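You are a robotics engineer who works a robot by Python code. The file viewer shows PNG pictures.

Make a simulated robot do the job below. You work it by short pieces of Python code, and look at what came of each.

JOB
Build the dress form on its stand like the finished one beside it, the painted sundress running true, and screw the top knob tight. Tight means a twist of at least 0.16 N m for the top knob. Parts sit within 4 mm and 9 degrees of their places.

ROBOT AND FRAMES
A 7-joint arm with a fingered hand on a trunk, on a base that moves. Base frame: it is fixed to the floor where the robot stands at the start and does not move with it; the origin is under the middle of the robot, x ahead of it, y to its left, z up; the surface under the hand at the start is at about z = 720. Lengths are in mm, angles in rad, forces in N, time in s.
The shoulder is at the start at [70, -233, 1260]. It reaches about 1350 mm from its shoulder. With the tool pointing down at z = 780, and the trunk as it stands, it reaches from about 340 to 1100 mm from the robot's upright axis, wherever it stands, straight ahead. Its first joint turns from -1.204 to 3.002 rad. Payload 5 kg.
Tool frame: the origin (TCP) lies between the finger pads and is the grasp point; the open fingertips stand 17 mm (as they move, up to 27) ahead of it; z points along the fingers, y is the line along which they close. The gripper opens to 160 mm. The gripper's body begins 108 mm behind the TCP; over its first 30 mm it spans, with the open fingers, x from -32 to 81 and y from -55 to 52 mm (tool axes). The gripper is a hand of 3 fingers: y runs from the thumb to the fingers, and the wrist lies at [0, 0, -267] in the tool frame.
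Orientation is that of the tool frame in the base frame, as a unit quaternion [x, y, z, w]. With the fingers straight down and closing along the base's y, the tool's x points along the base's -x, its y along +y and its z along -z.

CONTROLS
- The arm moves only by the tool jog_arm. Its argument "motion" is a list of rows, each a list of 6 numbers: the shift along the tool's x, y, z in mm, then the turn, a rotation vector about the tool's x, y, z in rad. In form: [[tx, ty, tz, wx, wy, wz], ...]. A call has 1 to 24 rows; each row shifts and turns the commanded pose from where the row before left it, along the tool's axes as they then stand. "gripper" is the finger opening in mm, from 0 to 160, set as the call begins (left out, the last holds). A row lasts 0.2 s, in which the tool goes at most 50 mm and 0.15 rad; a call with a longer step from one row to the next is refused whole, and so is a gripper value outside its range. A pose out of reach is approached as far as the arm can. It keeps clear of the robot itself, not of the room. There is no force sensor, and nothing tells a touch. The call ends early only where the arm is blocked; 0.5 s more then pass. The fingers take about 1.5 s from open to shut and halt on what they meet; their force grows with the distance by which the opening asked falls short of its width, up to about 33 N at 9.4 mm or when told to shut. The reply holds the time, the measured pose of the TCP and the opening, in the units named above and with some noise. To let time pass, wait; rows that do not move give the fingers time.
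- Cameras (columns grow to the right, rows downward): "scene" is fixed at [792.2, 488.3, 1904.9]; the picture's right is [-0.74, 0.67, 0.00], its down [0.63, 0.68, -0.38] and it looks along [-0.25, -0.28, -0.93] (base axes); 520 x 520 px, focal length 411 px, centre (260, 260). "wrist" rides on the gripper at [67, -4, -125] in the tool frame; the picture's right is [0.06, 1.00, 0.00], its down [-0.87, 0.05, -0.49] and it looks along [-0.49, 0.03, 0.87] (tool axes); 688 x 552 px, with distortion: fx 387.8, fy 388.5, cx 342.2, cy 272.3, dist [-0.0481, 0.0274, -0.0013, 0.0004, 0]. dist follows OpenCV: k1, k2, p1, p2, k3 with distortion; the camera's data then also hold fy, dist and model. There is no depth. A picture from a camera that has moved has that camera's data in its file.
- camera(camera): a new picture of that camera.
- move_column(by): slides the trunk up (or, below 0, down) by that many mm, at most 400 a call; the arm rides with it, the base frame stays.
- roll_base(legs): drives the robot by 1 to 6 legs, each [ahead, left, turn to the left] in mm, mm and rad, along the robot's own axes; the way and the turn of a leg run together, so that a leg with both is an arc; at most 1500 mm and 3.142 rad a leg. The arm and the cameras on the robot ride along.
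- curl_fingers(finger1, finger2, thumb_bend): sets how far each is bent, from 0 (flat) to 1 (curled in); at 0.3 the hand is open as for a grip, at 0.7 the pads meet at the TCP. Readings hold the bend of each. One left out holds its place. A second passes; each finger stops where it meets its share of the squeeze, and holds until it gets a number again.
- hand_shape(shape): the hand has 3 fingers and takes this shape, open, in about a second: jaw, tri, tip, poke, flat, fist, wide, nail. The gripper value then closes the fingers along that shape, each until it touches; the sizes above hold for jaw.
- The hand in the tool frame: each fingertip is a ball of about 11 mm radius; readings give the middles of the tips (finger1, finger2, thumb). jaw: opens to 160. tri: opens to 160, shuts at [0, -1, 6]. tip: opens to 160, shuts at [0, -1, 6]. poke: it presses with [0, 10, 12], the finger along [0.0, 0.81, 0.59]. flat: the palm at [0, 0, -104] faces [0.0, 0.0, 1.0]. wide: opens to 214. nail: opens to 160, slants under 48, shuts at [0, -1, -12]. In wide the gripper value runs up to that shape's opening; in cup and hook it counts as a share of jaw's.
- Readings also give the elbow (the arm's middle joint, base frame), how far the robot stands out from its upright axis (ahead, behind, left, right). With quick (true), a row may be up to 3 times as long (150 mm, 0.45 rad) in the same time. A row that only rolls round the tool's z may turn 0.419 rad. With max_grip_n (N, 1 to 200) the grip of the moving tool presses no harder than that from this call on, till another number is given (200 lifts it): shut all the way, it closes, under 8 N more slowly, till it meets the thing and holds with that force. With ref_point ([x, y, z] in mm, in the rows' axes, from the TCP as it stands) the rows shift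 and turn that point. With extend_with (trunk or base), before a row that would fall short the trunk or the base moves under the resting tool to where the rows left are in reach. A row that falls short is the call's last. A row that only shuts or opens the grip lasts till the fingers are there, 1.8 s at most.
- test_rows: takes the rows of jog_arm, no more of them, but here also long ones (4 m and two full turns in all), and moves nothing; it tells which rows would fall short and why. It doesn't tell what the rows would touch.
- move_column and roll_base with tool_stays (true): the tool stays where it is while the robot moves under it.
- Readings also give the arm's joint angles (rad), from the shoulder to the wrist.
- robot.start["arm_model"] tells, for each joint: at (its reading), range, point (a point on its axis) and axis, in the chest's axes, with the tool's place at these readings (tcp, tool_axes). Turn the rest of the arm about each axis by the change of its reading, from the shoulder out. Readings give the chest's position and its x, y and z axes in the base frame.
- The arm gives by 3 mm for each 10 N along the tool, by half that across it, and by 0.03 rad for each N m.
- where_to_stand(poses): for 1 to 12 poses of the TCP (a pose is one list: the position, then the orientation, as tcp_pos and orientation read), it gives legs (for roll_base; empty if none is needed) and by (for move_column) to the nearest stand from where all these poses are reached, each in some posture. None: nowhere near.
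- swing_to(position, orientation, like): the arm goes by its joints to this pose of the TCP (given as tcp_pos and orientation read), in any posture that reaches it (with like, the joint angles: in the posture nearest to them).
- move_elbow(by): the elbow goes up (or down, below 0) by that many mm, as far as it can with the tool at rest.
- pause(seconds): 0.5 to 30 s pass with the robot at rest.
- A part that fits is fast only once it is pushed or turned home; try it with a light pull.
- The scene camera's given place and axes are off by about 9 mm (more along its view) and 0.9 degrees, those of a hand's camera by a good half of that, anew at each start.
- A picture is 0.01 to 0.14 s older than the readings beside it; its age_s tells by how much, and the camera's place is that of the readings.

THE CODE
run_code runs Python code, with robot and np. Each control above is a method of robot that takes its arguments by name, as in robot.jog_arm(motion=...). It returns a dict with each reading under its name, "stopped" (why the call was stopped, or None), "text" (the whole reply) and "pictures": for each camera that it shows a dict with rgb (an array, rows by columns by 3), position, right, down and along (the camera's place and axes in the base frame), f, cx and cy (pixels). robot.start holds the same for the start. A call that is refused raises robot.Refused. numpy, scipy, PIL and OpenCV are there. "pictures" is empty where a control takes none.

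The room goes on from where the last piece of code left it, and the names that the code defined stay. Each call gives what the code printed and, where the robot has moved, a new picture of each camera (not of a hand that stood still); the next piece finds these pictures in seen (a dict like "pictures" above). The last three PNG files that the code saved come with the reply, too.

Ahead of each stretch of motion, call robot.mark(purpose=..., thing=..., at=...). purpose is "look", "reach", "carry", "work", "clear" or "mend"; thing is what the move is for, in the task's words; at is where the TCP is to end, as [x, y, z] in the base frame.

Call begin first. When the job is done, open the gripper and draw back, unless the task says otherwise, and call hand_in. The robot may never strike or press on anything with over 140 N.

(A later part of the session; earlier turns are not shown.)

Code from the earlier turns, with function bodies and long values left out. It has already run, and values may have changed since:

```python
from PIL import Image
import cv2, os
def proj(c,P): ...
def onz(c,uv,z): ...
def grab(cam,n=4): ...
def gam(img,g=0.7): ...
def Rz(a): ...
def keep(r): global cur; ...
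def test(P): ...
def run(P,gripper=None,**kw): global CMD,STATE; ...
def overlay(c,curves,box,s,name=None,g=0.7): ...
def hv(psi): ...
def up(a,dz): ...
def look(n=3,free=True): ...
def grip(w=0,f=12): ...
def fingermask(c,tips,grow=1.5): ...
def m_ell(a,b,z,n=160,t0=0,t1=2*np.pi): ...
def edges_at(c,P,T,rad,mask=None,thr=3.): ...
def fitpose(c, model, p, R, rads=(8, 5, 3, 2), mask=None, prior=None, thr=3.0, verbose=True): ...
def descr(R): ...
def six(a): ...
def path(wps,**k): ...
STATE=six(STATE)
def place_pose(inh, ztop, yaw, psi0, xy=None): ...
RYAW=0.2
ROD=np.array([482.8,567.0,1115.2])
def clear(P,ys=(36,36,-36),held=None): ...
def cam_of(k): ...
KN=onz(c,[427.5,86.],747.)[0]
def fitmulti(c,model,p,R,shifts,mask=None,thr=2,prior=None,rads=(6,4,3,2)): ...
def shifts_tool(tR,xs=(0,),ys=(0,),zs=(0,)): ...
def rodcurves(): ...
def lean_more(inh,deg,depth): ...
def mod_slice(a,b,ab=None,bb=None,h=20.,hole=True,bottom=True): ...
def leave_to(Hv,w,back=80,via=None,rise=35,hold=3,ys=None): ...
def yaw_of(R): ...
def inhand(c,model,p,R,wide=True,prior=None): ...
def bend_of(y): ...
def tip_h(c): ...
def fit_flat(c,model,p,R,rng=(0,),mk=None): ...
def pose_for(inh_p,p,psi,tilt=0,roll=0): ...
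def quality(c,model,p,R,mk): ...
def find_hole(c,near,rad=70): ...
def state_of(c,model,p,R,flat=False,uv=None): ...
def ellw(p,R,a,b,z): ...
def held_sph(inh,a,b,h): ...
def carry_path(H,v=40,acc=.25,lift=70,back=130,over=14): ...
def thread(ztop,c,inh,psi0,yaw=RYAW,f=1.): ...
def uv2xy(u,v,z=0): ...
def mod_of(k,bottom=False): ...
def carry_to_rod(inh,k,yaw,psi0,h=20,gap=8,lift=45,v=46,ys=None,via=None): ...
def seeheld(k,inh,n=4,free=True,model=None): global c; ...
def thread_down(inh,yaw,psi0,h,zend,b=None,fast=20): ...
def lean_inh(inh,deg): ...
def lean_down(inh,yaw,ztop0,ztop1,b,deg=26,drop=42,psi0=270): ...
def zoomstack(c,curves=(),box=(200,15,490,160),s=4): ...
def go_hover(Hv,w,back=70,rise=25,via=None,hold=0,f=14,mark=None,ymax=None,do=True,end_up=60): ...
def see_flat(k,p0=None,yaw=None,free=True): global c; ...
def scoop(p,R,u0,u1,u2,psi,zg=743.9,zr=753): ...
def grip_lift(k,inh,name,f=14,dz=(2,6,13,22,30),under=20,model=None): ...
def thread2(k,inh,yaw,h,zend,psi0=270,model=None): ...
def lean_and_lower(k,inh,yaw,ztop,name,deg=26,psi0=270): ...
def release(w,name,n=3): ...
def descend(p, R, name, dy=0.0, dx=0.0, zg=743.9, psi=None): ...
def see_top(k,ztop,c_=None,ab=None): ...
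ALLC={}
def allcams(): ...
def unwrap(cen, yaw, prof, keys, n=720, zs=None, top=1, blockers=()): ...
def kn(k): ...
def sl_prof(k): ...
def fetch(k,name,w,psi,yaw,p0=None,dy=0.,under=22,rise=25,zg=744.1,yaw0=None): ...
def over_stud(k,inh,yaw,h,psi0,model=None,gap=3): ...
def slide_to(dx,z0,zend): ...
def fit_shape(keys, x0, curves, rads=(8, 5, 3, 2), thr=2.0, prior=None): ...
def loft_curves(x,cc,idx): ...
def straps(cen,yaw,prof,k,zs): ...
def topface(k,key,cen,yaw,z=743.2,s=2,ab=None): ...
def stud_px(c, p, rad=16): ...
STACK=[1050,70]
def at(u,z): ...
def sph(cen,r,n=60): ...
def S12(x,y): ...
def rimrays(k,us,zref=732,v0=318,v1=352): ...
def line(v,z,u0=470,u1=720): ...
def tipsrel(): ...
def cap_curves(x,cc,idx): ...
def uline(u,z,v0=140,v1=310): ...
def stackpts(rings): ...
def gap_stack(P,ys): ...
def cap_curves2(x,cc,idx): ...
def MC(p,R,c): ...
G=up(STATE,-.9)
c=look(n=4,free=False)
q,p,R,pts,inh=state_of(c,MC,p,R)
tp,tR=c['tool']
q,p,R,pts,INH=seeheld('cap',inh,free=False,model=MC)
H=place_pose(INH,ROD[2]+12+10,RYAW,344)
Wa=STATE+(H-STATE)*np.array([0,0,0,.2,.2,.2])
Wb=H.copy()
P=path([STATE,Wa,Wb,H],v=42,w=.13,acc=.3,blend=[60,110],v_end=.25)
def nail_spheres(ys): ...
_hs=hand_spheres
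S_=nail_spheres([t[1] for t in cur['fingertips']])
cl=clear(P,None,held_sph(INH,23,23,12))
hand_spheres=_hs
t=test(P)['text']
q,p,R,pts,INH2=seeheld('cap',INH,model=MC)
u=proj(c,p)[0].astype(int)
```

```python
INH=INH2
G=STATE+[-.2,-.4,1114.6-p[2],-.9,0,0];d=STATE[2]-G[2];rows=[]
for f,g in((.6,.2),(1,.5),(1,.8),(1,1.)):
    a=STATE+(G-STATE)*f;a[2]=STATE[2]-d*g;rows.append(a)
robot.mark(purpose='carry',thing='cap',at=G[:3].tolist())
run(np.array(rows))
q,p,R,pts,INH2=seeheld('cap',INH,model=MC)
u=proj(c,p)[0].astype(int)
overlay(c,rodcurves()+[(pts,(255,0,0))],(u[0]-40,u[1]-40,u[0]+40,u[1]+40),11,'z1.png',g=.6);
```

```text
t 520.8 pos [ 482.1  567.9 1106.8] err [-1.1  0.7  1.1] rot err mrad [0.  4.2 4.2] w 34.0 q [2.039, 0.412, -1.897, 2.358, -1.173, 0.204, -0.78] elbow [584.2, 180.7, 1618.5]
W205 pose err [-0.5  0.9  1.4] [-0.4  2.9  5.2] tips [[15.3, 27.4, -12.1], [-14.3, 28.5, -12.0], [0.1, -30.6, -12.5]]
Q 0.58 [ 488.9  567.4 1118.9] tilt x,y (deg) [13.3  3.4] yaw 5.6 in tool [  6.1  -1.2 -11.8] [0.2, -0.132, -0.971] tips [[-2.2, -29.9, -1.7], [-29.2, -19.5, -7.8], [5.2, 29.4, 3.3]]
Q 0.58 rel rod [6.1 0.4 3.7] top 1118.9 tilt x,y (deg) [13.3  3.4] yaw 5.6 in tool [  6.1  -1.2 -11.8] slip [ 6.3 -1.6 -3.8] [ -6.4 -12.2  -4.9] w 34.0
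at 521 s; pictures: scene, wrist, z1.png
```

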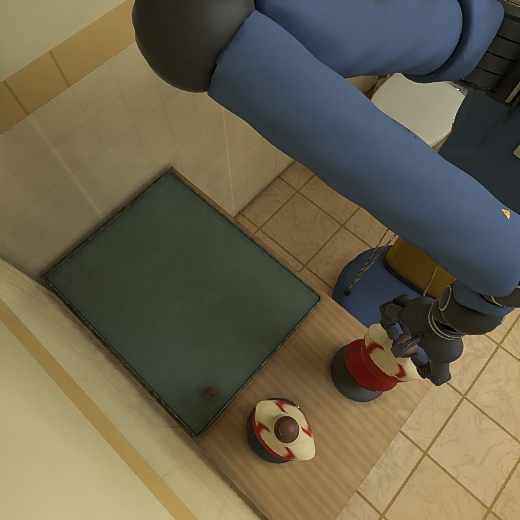

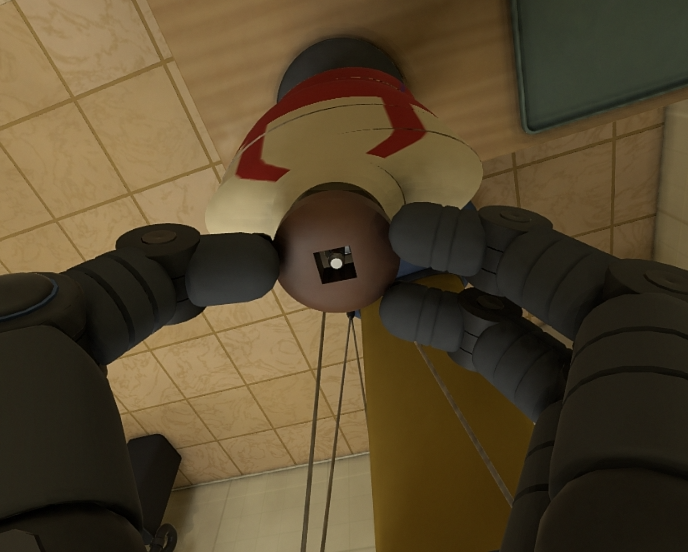

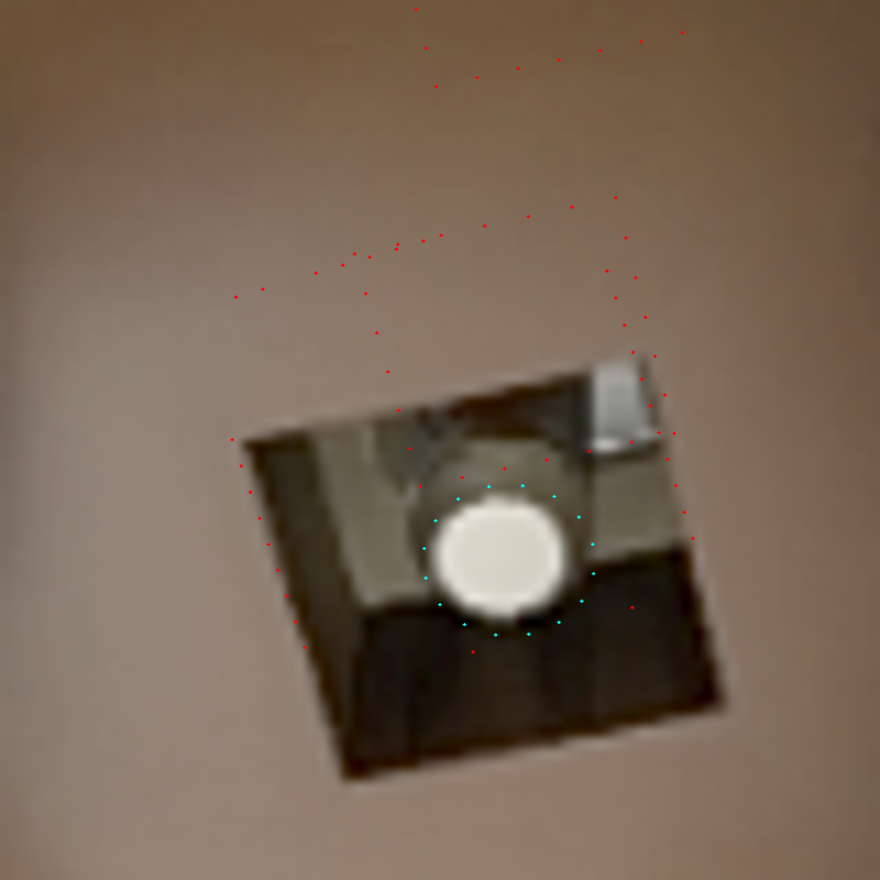

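```python
tp,tR=c['tool'];mk=fingermask(c,cur['fingertips'],0)
x0,y0=u[0]-40,u[1]-40
def Z(x,y): return np.array([[x0+(x+.5)/11-.5,y0+(y+.5)/11-.5]])
p=tp+tR@INH[0];R=tR@INH[1]
cor=np.vstack([onz(c,Z(*a),p[2]) for a in((240,441),(645,355),(725,709),(345,782))]);print('pred cap',p,descr(R),'corners mean',cor.mean(0),'yaw',np.degrees(np.arctan2(*(cor[0]-cor[3]+cor[1]-cor[2])[[1,0]])))
st=onz(c,Z(499,556),1115.2)[0];print('stud',st,'corr',st[:2]-cor.mean(0)[:2])
```

```text
pred cap [ 482.4  567.7 1115.2] tilt x,y (deg) [0.1 0.2] yaw 0.5 corners mean [ 482.4  567.7 1115.2] yaw -0.2948889324594278
stud [ 483.   567.3 1115.2] corr [ 0.6 -0.5]
at 521 s; pictures: none, as the robot has not moved
```

```python
robot.mark(purpose='carry',thing='cap',at=(STATE[:3]+[.6,-.5,1101.8-p[2]]).tolist())
slide_to([.5,-.5],p[2],1101.6)
c=look(n=4,free=False);tp,tR=c['tool'];mk=fingermask(c,cur['fingertips'],0)
p,R,pts=fitpose(c,MC,tp+tR@INH[0],tR@INH[1],rads=(3,2),mask=mk,thr=2,prior=[2,2,2,.03,.03,.1]);print(p,descr(R),tR.T@(p-tp)-INH[0])
u=proj(c,p)[0].astype(int)
overlay(c,rodcurves()+[(pts,(255,0,0))],(u[0]-80,u[1]-90,u[0]+80,u[1]+70),6,'z1.png',g=.6);
```

```text
t 522.7 pos [ 483.1  567.  1093.1] err [-0.6  0.3  1. ] rot err mrad [-0.3  2.2  4.2] w 34.3 q [2.018, 0.408, -1.908, 2.358, -1.171, 0.175, -0.78] elbow [587.3, 182.3, 1609.5]
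W206 pose err [-1.7  0.8  1.4] [0.6 1.6 3.7] tips [[15.3, 27.4, -12.1], [-14.3, 28.5, -12.0], [0.1, -30.6, -12.5]]
fit n 199 med 0.10 inl 0.96 sd [0.  0.  0.1 0.2 0.2 0.6]
[ 481.7  567.1 1101.8] tilt x,y (deg) [0.1 0.1] yaw -0.6 [ 0.1 -0.  -0.1]
at 523 s; pictures: scene, wrist, z1.png
```

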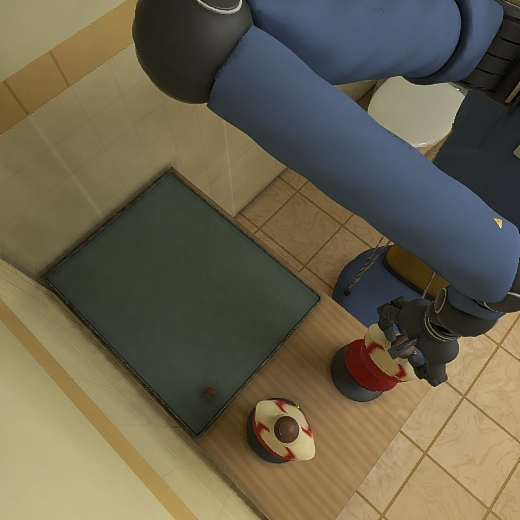

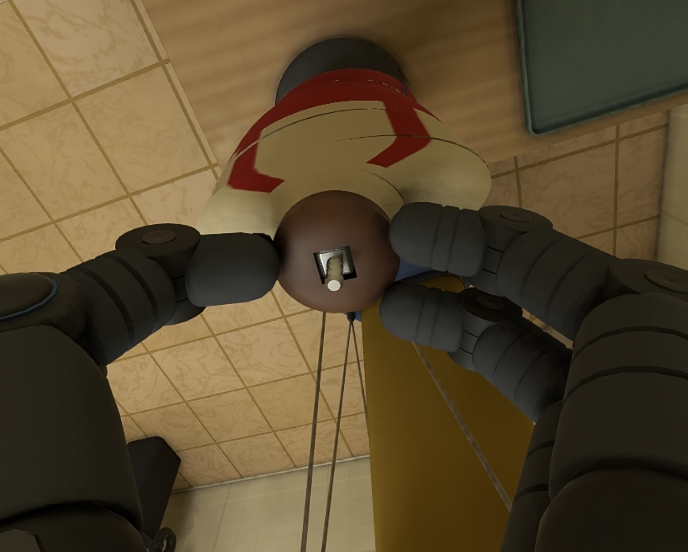

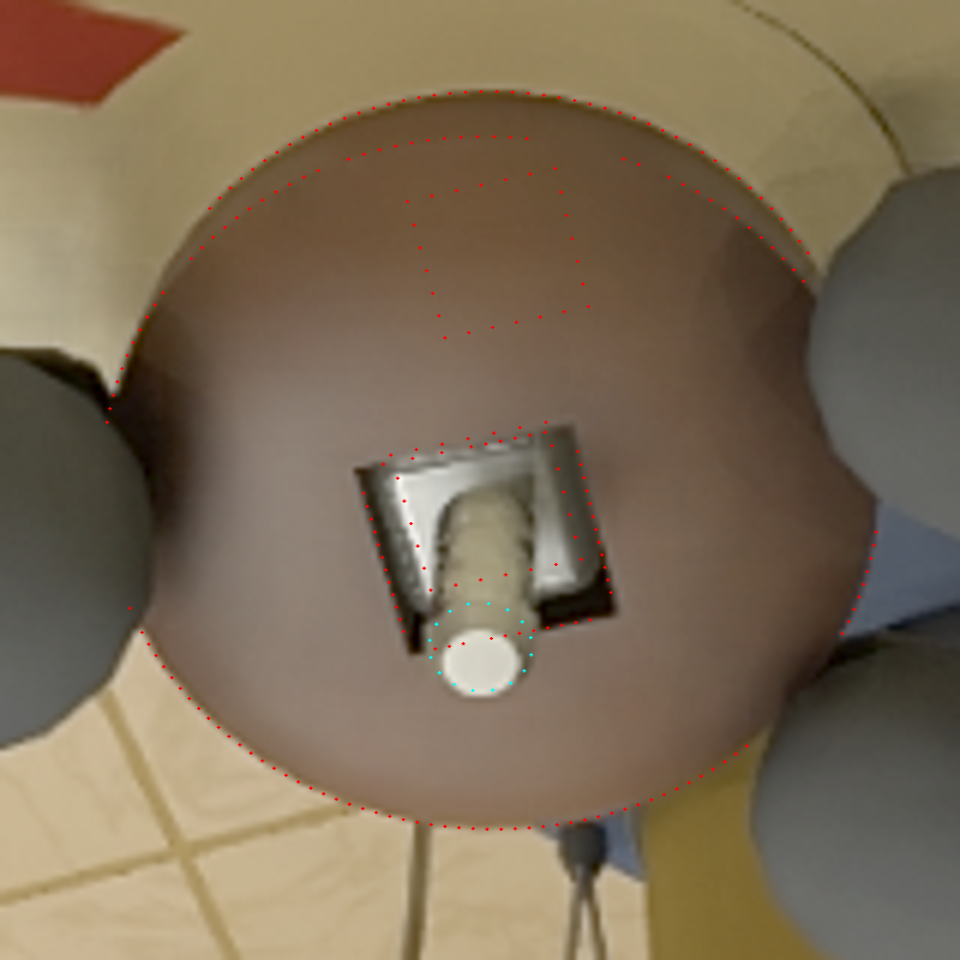

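```python
robot.mark(purpose='clear',thing='cap',at=STATE[:3].tolist())
r=keep(robot.hand_shape(shape='jaw'));print(r['width'],r['fingertips'])
c=look(n=4);tp,tR=c['tool'];mk=fingermask(c,cur['fingertips'],0)
p,R,pts=fitpose(c,MC,p,R,rads=(4,3,2),mask=mk,thr=2,prior=[2,2,3,.03,.03,.1]);print(p,descr(R))
STACK[0]=1101
allcams();res=[]
KP=np.array([822.4,331.5,742.])
for k,cc in ALLC.items():
    uv=proj(cc,KP[None])[0];d=KP-cc['position'];z=d@cc['along']
    if z>0 and np.linalg.norm(d)/z<1.5 and 25<uv[0]<663 and 25<uv[1]<527 and not cc['mk'][int(uv[1]),int(uv[0])]:
        res.append((round(float(np.linalg.norm(d))),k,round(float(np.degrees(np.arcsin(-d[2]/np.linalg.norm(d)))))))
res.sort();print(res[:40]);print(KN)
ims=[]
sel=[r_[1] for r_ in res[:3]]+[r_[1] for r_ in sorted([r_ for r_ in res if r_[0]<420],key=lambda a:a[2])[:5]]
for k in sel:
    cc=ALLC[k];u=proj(cc,KP[None])[0];w=388*32/((KP-cc['position'])@cc['along'])
    im=Image.fromarray(gam(cc['rgb'],.5)).transform((380,380),Image.EXTENT,(u[0]-w,u[1]-w,u[0]+w,u[1]+w),Image.BICUBIC);ims.append(np.array(im))
print(sel);Image.fromarray(np.vstack([np.hstack(ims[:4]),np.hstack(ims[4:])])).save('z1.png')
```

```text
156.5 [[14.6, 89.5, 6.7], [-15.2, 88.7, 7.1], [0.1, -86.7, 7.7]]
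W207 pose err [-1.2  0.9 -0. ] [-0.   2.7  4.2] tips [[14.6, 89.5, 6.7], [-15.2, 88.7, 7.1], [0.1, -86.7, 7.7]]
fit n 224 med 0.11 inl 0.95 sd [0.  0.  0.1 0.2 0.2 0.6]
[ 482.8  567.2 1101.6] tilt x,y (deg) [0.  0.3] yaw 0.3
[(112, 'W21', 69), (113, 'W23', 77), (113, 'W29', 71), (114, 'W20', 70), (114, 'W24', 67), (114, 'W30', 71), (115, 'W31', 71), (116, 'W27', 67), (117, 'W26', 68), (122, 'W18', 68), (123, 'W16', 68), (126, 'W17', 69), (127, 'W25', 70), (135, 'W32', 74), (140, 'W28', 71), (161, 'W15', 73), (166, 'W22', 76), (174, 'W19', 75), (207, 'W36', 41), (326, 'W151', 32), (378, 'W3', 27), (414, 'W8', 14), (428, 'W7', 20), (429, 'W9', 20), (467, 'W45', 11), (468, 'W46', 11), (468, 'W47', 11), (470, 'W43', 11), (470, 'W44', 11), (471, 'W42', 11), (472, 'W48', 13), (479, 'W41', 15), (584, 'W0', 51), (688, 'W1', 57), (709, 'W2', 55)]
[822.4 331.5 747. ]
['W21', 'W23', 'W29', 'W8', 'W3', 'W151', 'W36', 'W24']
at 524 s; pictures: scene, wrist, z1.png
```

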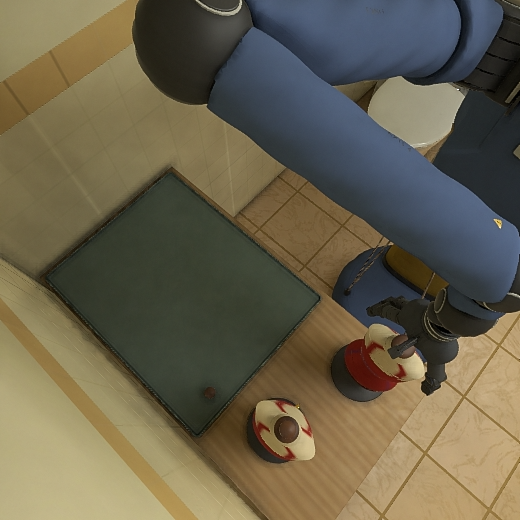

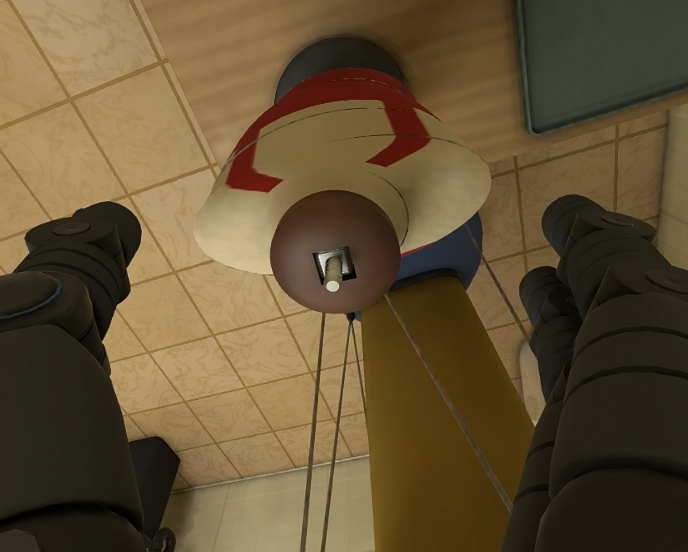

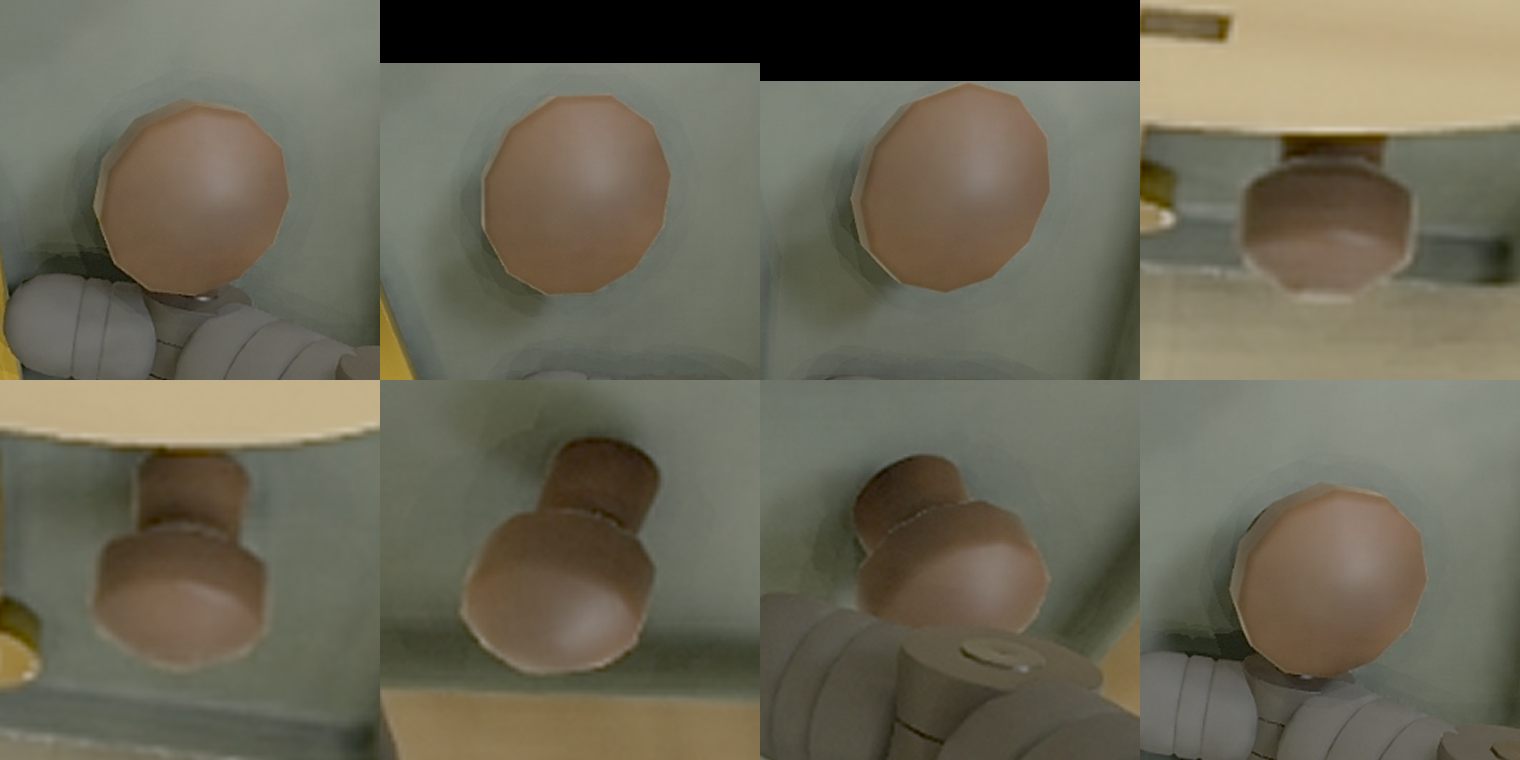

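```python
from scipy.spatial import ConvexHull
def ring(r,z,n=12,ph=0): t=np.arange(n)*2*np.pi/n+np.radians(ph);return np.c_[r*np.cos(t),r*np.sin(t),np.full(n,z)]
def knob_curves(x,cc,idx):
    cx,cy,ph,r,z1,z2,r3,z3,r0,z0,rs=x;p=np.array([cx,cy,724.])
    V=np.vstack([ring(r0,z0,12,ph),ring(r,z1,12,ph),ring(r,z2,12,ph),ring(r3,z3,12,ph)])+p
    Pb,Tb=m_ell(rs,rs,0,40);Pb=Pb+p
    if idx is None:
        hv_=ConvexHull(proj(cc,V)).vertices;E=[(a,b) for a,b in zip(hv_,np.roll(hv_,-1)) if not(a<12 and b<12)]
        n=(V[24:36]+np.roll(V[24:36],-1,0))/2-p;n[:,2]=0;n/=np.linalg.norm(n,axis=1)[:,None];v=cc['position']-V[24:36];v/=np.linalg.norm(v,axis=1)[:,None]
        E+=[(24+i,24+(i+1)%12) for i in range(12) if (n[i]@v[i])>.25]
        nb=(Pb-p)/rs;vb=cc['position']-Pb;vb/=np.linalg.norm(vb,axis=1)[:,None];idx=(E,(nb*vb).sum(1)>.55)
    E,kb=idx;P_=[];T_=[]
    for a,b in E:
        for f in(.25,.5,.75):P_.append(V[a]*(1-f)+V[b]*f);T_.append((V[b]-V[a])/np.linalg.norm(V[b]-V[a]))
    return np.vstack([P_,Pb[kb]]),np.vstack([T_,Tb[kb]]),idx
keys=['W151','W153','W36','W3','W8','W7','W9','W31','W30','W29','W32','W28','W179']
best=None
for ph in(0,10,20):
    xk,n=fit_shape(keys,[822.4,331.5,ph,14,19,28,5,34,8,16,9],knob_curves,rads=(4,3,2,1.5),prior=[3,3,10,2,3,3,2,3,1,2,1]);print(xk.round(1),n)
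    sc=0
    for k in keys:
        P_,T_,_=knob_curves(xk,ALLC[k],None);E,N,ok=edges_at(ALLC[k],P_,T_,1.5,ALLC[k]['mk'],2);sc+=(np.abs(((proj(ALLC[k],P_)-E)*N).sum(1))[ok]<.5).sum()
    if best is None or sc>best[0]:best=(sc,xk)
xk=best[1];print(best)
ims=[]
for k in['W31','W32','W179','W8','W3','W151','W36','W7']:
    cc=ALLC[k];u=proj(cc,KP[None])[0].astype(int);w=int(388*30/((KP-cc['position'])@cc['along']));s_=max(380//(2*w),1)+1
    bx=[min(max(u[0]-w,0),688-2*w),min(max(u[1]-w,0),552-2*w)]
    im=overlay(cc,[(knob_curves(xk,cc,None)[0],(0,255,0))],bx+[bx[0]+2*w,bx[1]+2*w],s_,g=.5);ims.append(cv2.resize(im,(380,380),interpolation=cv2.INTER_AREA))
Image.fromarray(np.vstack([np.hstack(ims[:4]),np.hstack(ims[4:])])).save('z1.png')
```

```text
[822.6 330.3   0.9  14.2  17.   27.5   7.   32.7   8.6  12.9  10.8] [45, 28, 39, 66, 54, 45, 48, 29, 20, 23, 28, 26, 44]
[822.7 330.6   5.5  14.2  16.8  27.4   6.8  32.7   8.   15.4  11.1] [43, 33, 35, 69, 64, 45, 52, 30, 25, 26, 26, 22, 46]
[822.8 330.6  19.9  14.3  16.7  27.4   6.6  32.8   8.   16.   11. ] [44, 32, 37, 69, 65, 47, 52, 25, 21, 21, 21, 18, 46]
(np.int64(378), array([822.7, 330.6,   5.5,  14.2,  16.8,  27.4,   6.8,  32.7,   8. ,  15.4,  11.1]))
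at 524 s; pictures: z1.png
```

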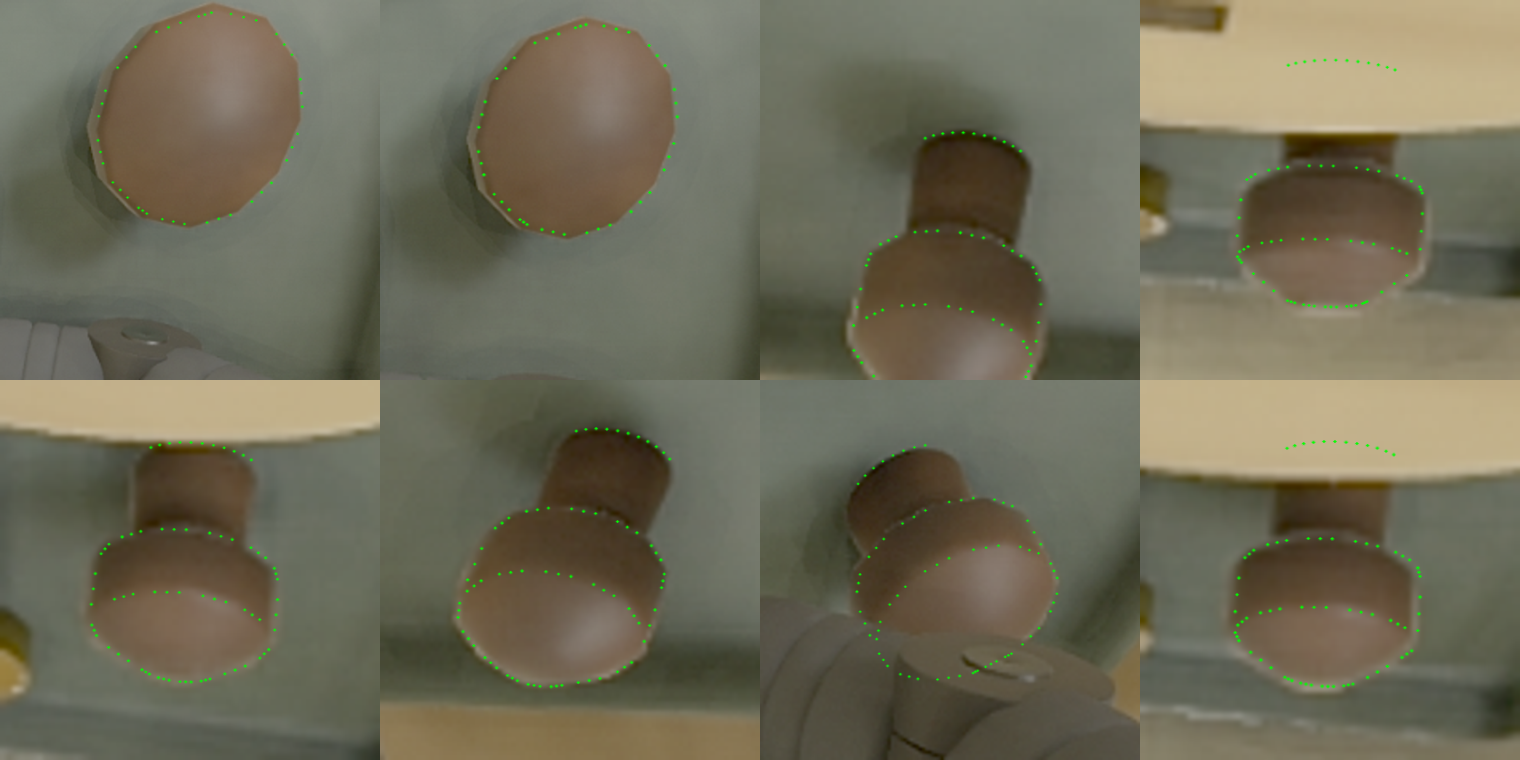

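```python
Hv=np.r_[822.7,330.6,790,400,0,0]
A=STATE+[6,-8,75,3,0,0]
Wm=np.r_[570,340,1080,365,0,0]
B=np.r_[790,305,850,393,0,0]
P=path([STATE,A,Wm,B,Hv],blend=[45,130,55],w=.135,v=48)
RINGS=[(810,75,60),(1010,72,52),(1030,70,42),(1050,70.1,31),(1070,30,25),(1090,21,21),(1090,23,23),(1098,23,23),(1102,6,6),(1102,3,3),(1115,3,3)]
g=gap_stack(np.vstack([STATE,P[:2]]),(60,60,-60));g2=gap_stack(P[1:],(33,33,-33));g3=gap_stack(P[1:],(89,89,-89));print(g,g2[:20],g2.min(),g3.min())
cl=clear(P[4:],(45,45,-45));t=test(P)['text'];print(len(P),cl,t[:60]);print(P.round())
```

```text
[15.3 18.8 22.4 25.1 24.8 25.1 26.8 30.  34.1] [19.5 18.2 19.8 23.8 29.6 31.3 35.5 36.8 40.2 45.4 52.1 58.6 65.1 70.3 73.1 77.1 82.2 87.4 92.4 97.4] 18.2 28.2
17 {'rod': (66.0, 0), 'stack': (13.9, 0), 'model': (55.9, 12), 'back': (52.5, 12), 'right': (537.0, 9), 'floor': (47.3, 12)} every row is in reach
fingertips at the last pose, as now be
[[ 485.  565. 1107.  343.    0.    1.]
 [ 488.  560. 1137.  345.    0.    1.]
 [ 501.  527. 1154.  349.    0.    1.]
 [ 516.  487. 1139.  352.    0.    0.]
 [ 530.  448. 1123.  356.    0.    0.]
 [ 547.  411. 1105.  359.    0.    0.]
 [ 569.  379. 1082.  363.    0.    0.]
 [ 594.  354. 1055.  367.    0.    0.]
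 [ 623.  337. 1025.  372.    0.    0.]
 [ 653.  327.  993.  376.    0.    0.]
 [ 684.  322.  961.  379.    0.    0.]
 [ 715.  317.  929.  383.    0.    0.]
 [ 745.  312.  897.  387.    0.    0.]
 [ 775.  310.  863.  391.    0.    0.]
 [ 801.  316.  828.  396.    0.    0.]
 [ 816.  325.  803.  399.    0.    0.]
 [ 823.  331.  790.  400.    0.    0.]]
at 524 s; pictures: scene, wrist
```

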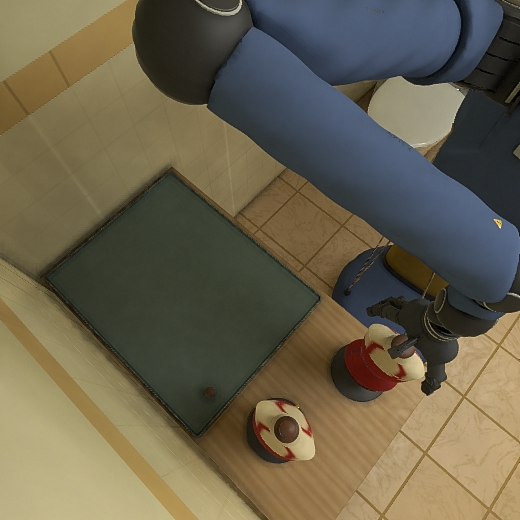

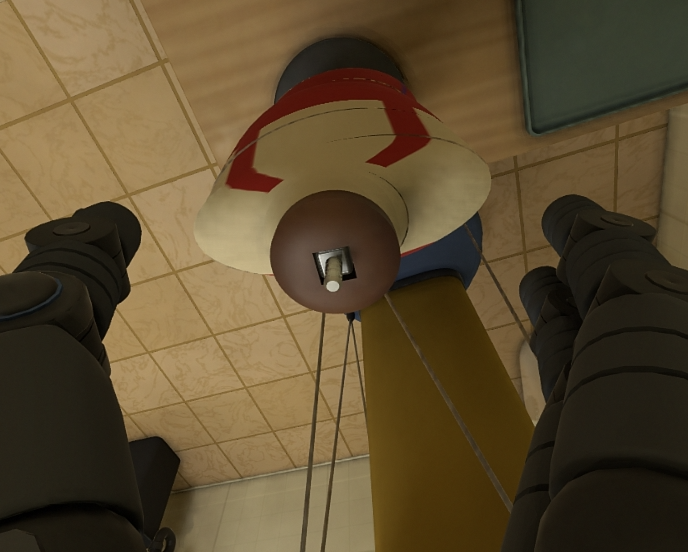

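```python
robot.mark(purpose='reach',thing='top knob',at=Hv[:3].tolist())
run(P,gripper=40,max_grip_n=10)
c=look(n=4)
KR=14.7
def MK(p,R,c):
    # origin: middle of the knob's foot
    V=np.vstack([ring(KR,16.6),ring(KR,27.5),ring(7,33)]);e=R.T@(c['position']-p)
    hv_=ConvexHull(proj(c,V@R.T+p)).vertices;E=[(a,b) for a,b in zip(hv_,np.roll(hv_,-1)) if a<24 and b<24]
    P_=[];T_=[]
    for a,b in E:
        for f in np.linspace(.15,.85,8):P_.append(V[a]*(1-f)+V[b]*f);T_.append((V[b]-V[a])/np.linalg.norm(V[b]-V[a]))
    return np.array(P_),np.array(T_)
def see_knob(p0,R0,prior,phs=(0,10,20),rads=(6,4,3,2),save=None):
    mk=fingermask(c,cur['fingertips'],1);best=None
    for ph in phs:
        p_,R_,pts=fitpose(c,MK,p0.copy(),R0@Rz(np.radians(ph)),rads=rads,mask=mk,thr=1.5,prior=prior,verbose=False)
        P_,T_=MK(p_,R_,c);E,N,ok=edges_at(c,P_@R_.T+p_,T_@R_.T,2,mk,1.5);sc=(np.abs(((proj(c,P_@R_.T+p_)-E)*N).sum(1))[ok]<.4).sum()
        if best is None or sc>best[0]:best=(sc,p_,R_,P_@R_.T+p_,int(ok.sum()))
    sc,p_,R_,pts,n=best;tp,tR=c['tool'];inh=(tR.T@(p_-tp),tR.T@R_)
    print('inl',sc,'of',n,'foot',p_.round(1),descr(R_),'band centre in tool',(inh[0]+inh[1]@[0,0,22]).round(1),'tips',[(p_*0+tp+tR@np.array(t)-p_).round(1).tolist() for t in cur['fingertips']])
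    if save:
        u=proj(c,p_+[0,0,20])[0].astype(int);overlay(c,[(pts,(0,255,0))],(u[0]-80,u[1]-80,u[0]+80,u[1]+80),6,save,g=.5)
    return p_,R_,pts,inh
p,R,pts,inh=see_knob(np.array([822.7,330.6,724.]),Rz(0),[5,5,.7,.003,.003,.3],rads=(10,6,4,3,2),save='z1.png')
```

```text
t 528.2 pos [823.1 330.5 790.4] err [ 0.4 -0.1  0.4] rot err mrad [ 0.7 -1.9  2.3] w 41.0 q [1.658, 0.621, -2.269, 1.545, -0.927, 0.077, -2.765] elbow [596.9, 68.0, 1409.0]
W208 pose err [-0.1 -0.2 -0.1] [ 0.  -1.2  1.9] tips [[15.1, 30.5, 5.9], [-14.3, 30.3, 5.6], [-0.4, -32.3, 4.3]]
inl 69 of 110 foot [823.1 329.4 722.4] tilt x,y (deg) [-0.   0.1] yaw 4.4 band centre in tool [-0.3  1.1 45.5] tips [[30.6, -12.6, 61.7], [8.0, -31.4, 61.9], [-21.7, 25.5, 63.2]]
at 528 s; pictures: scene, wrist, z1.png
```

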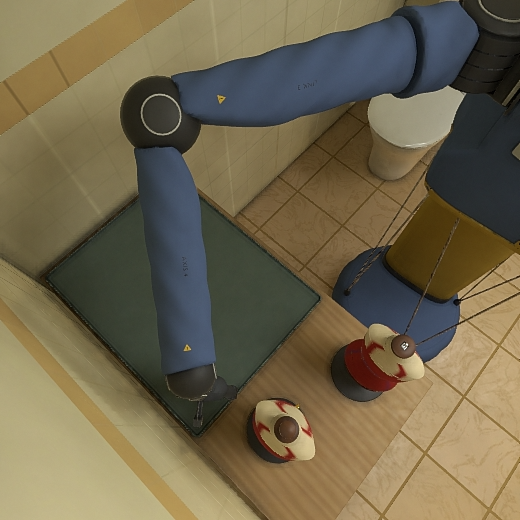

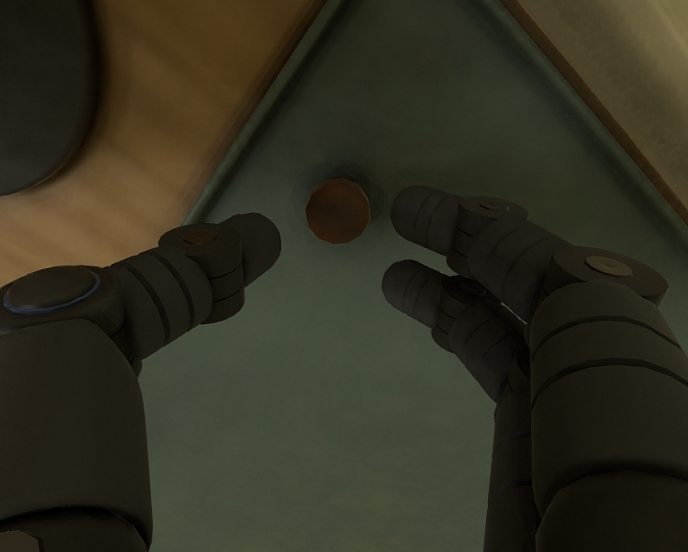

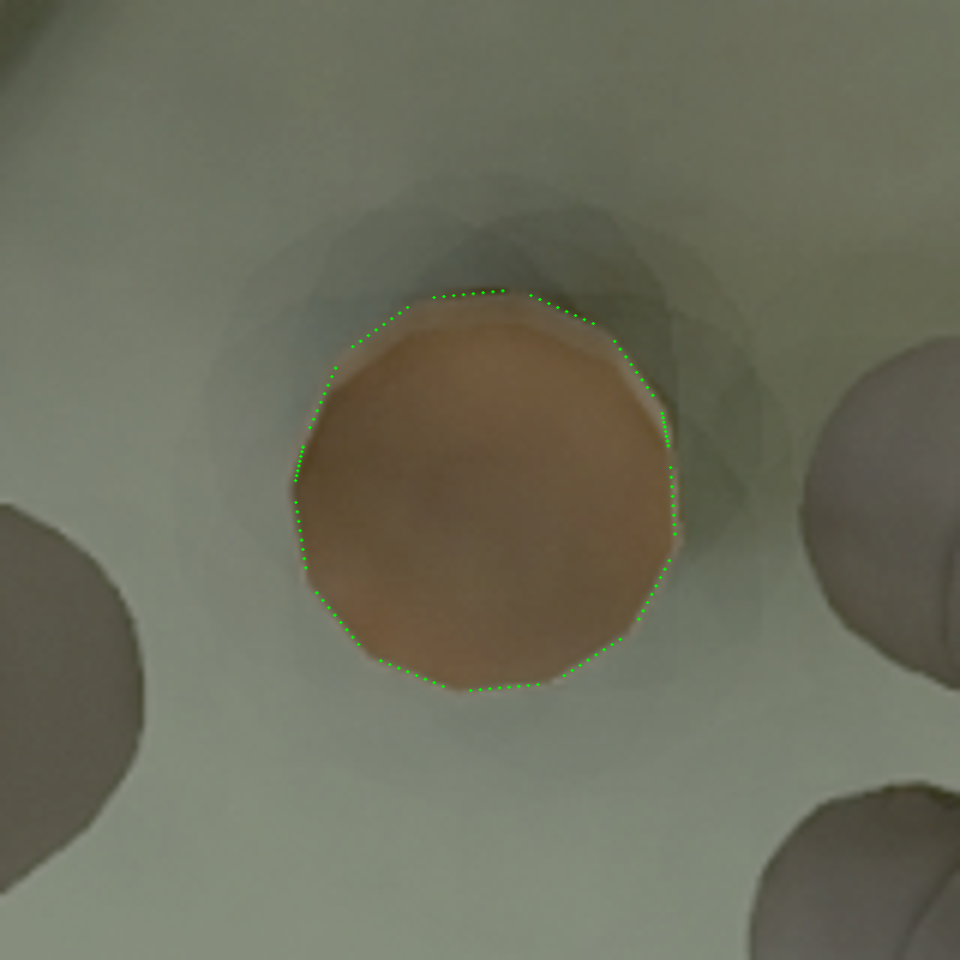

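```python
KR=14.57
p,R,pts,inh=see_knob(np.array([823.1,329.4,723.9]),R,[5,5,.2,.003,.003,.3],phs=(0,))
tp,tR=c['tool'];want=np.array([0.1,1.7,5.3]);bc=inh[0]+inh[1]@[0,0,22]
G=STATE+np.r_[tR@(bc-want),0,0,0]
d=STATE[2]-G[2];rows=[]
for f,g in((.7,.2),(1,.5),(1,.78),(1,.94),(1,1.)):
    a=STATE+(G-STATE)*f;a[2]=STATE[2]-d*g;rows.append(a)
robot.mark(purpose='reach',thing='top knob',at=G[:3].tolist())
run(np.array(rows),gripper=33)
c=look(n=4)
p,R,pts,inh=see_knob(p,R,[3,3,1.,.003,.003,.1],phs=(0,),save='z1.png')
```

```text
inl 69 of 110 foot [823.5 329.7 723.8] tilt x,y (deg) [-0.1  0.2] yaw 4.5 band centre in tool [ 0.3  1.  44.1] tips [[30.3, -12.9, 60.3], [7.6, -31.7, 60.6], [-22.1, 25.1, 61.8]]
t 529.4 pos [822.2 330.5 751.6] err [-0.2 -0.7  0.4] rot err mrad [0.  0.  2.3] w 32.5 q [1.604, 0.604, -2.272, 1.499, -0.892, 0.065, -2.78] elbow [600.8, 79.2, 1378.2]
W209 pose err [-0.7 -1.2  0.7] [-0.7  0.4  2. ] tips [[14.9, 27.3, 6.9], [-15.5, 26.9, 6.4], [0.0, -28.0, 4.4]]
inl 72 of 106 foot [822.6 329.1 724.1] tilt x,y (deg) [-0.1  0.2] yaw 4.6 band centre in tool [0.1 1.2 5.7] tips [[28.1, -10.3, 20.8], [4.6, -29.6, 21.4], [-18.9, 22.4, 23.3]]
at 529 s; pictures: scene, wrist, z1.png
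```

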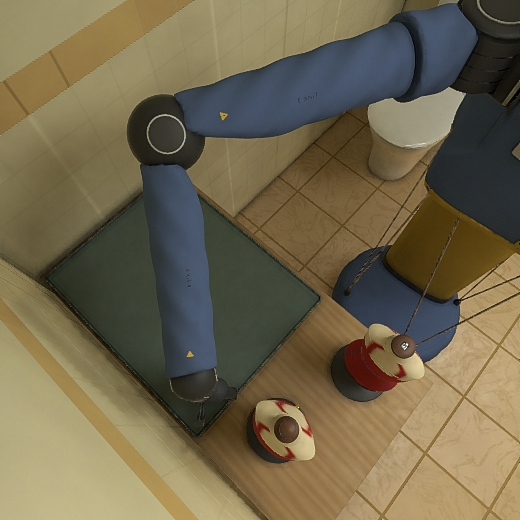

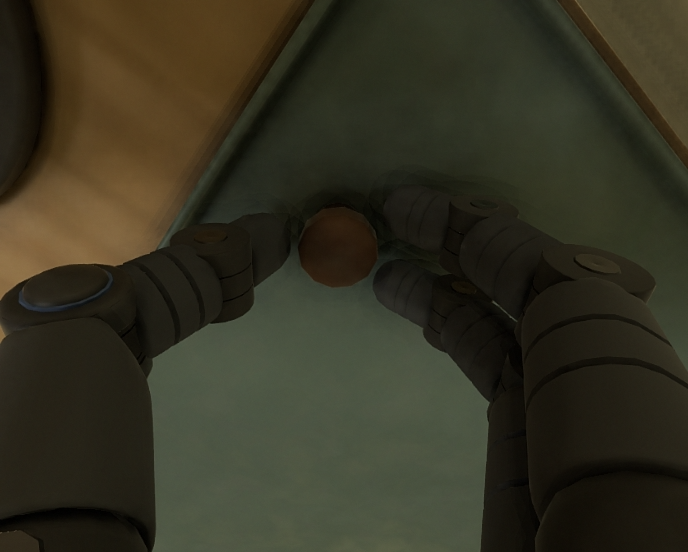

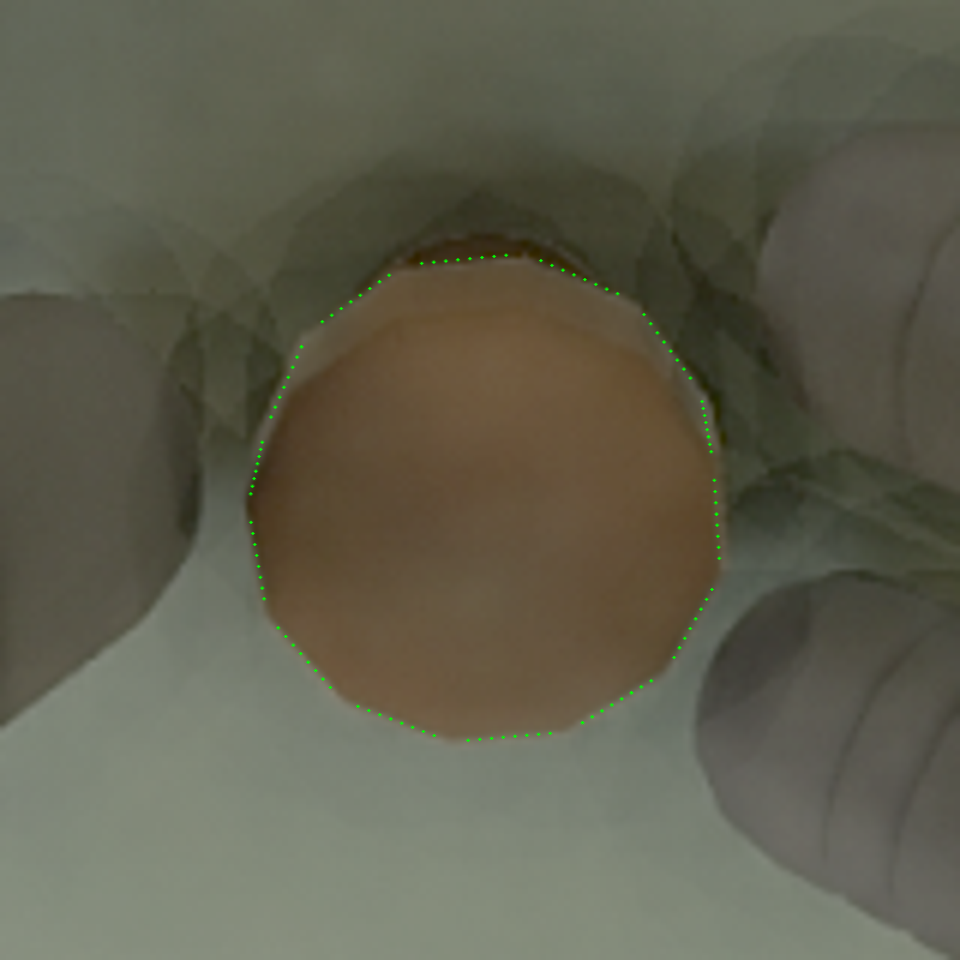

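```python
c0,p0_,R0_=c,p.copy(),R.copy()
# foot radius from this upright view
for rs in(9.5,10,10.5,11):
    Pb,Tb=m_ell(rs,rs,0,200);k=(Pb@(R.T@hv(400)))/rs>.88;E,N,ok=edges_at(c,Pb[k]@R.T+p,Tb[k]@R.T,1.6,None,1.5);d=((proj(c,Pb[k]@R.T+p)-E)*N).sum(1);print(rs,ok.sum(),np.median(d[ok]).round(2) if ok.any() else None)
grip(6,12)
robot.mark(purpose='carry',thing='top knob',at=up(STATE,32)[:3].tolist())
run(np.array([up(STATE,d) for d in (2.5,9,20,32)]))
c=look(n=5,free=False);tp,tR=c['tool']
p,R,pts,INH=see_knob(tp+tR@inh[0],tR@inh[1],[3,3,2,.05,.05,.2],phs=(0,-6,6),save='z1.png')
```

```text
9.5 31 0.53
10 28 -0.5
10.5 9 -0.01
11 9 0.41
t 530.5 w 18.1 tips [[15.3, 19.8, 6.7], [-14.8, 20.7, 5.6], [0.0, -20.6, 5.3]] bend [0.65, 0.65, 0.65] None
t 531.7 pos [822.  332.9 783.5] err [-0.4  1.7  0.3] rot err mrad [ 0.7 -1.9  2.3] w 18.1 q [1.649, 0.616, -2.274, 1.538, -0.916, 0.075, -2.765] elbow [598.6, 72.3, 1406.3]
W210 pose err [-0.5  0.8  0.5] [-1.  -1.8  1.8] tips [[15.3, 19.8, 6.7], [-14.8, 20.7, 5.6], [0.0, -20.6, 5.3]]
inl 37 of 47 foot [824.4 330.1 758.4] tilt x,y (deg) [-0.3  0.2] yaw 5.7 band centre in tool [0.6 3.  3.2] tips [[21.9, -3.3, 18.6], [-0.5, -23.4, 19.7], [-15.8, 17.7, 19.9]]
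at 532 s; pictures: scene, wrist, z1.png
```

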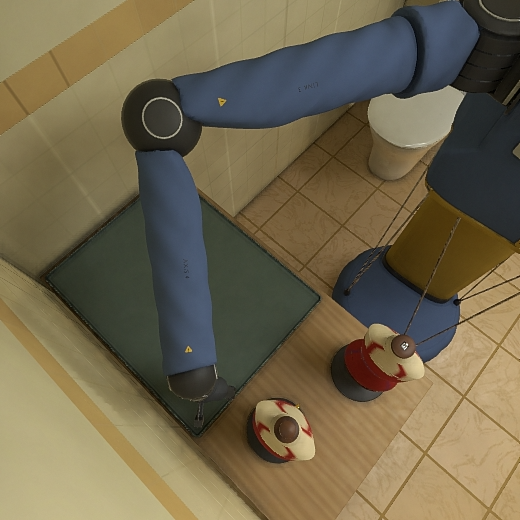

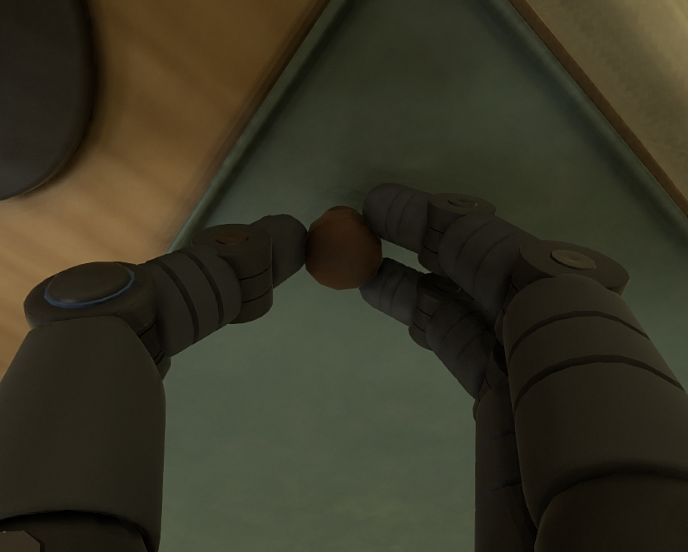

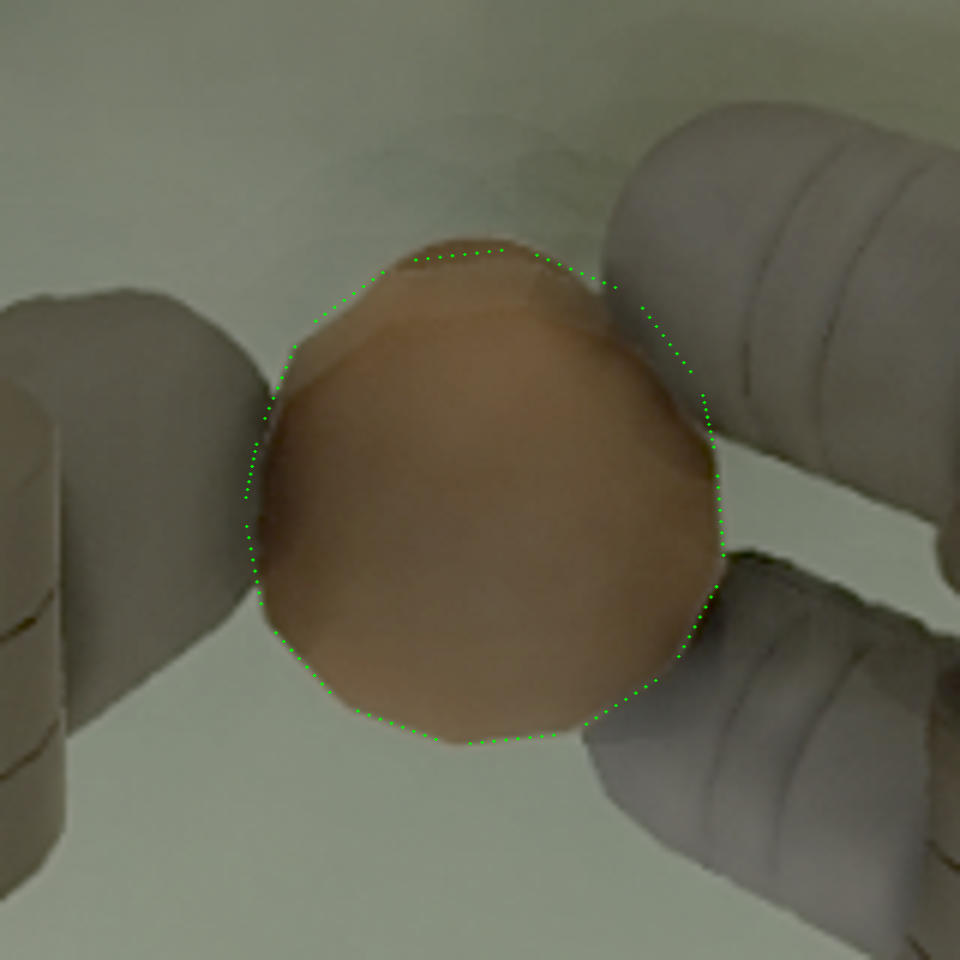

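```python
c1,_=grab('wrist',16);cK=dict(c);cK['rgb']=c1['rgb'];cK.pop('_f',None)
def crop(cc,box,s,g=.5,ch=None):
    im=cc['rgb'].astype(float)[box[1]:box[3],box[0]:box[2]]
    if ch=='rg': a=(im[...,0]-im[...,1]);a=np.clip((a+6)/26,0,1);im=np.dstack([a]*3)*255
    else: im=np.clip(im/np.percentile(im,99.5),0,1)**g*255
    return np.array(Image.fromarray(im.astype(np.uint8)).resize(((box[2]-box[0])*s,(box[3]-box[1])*s),Image.BICUBIC))
box=(293,195,389,297)
Image.fromarray(np.hstack([crop(c0,box,8,.8),crop(cK,box,8,.8)])).save('z1.png')
```

```text
at 532 s; pictures: z1.png
```

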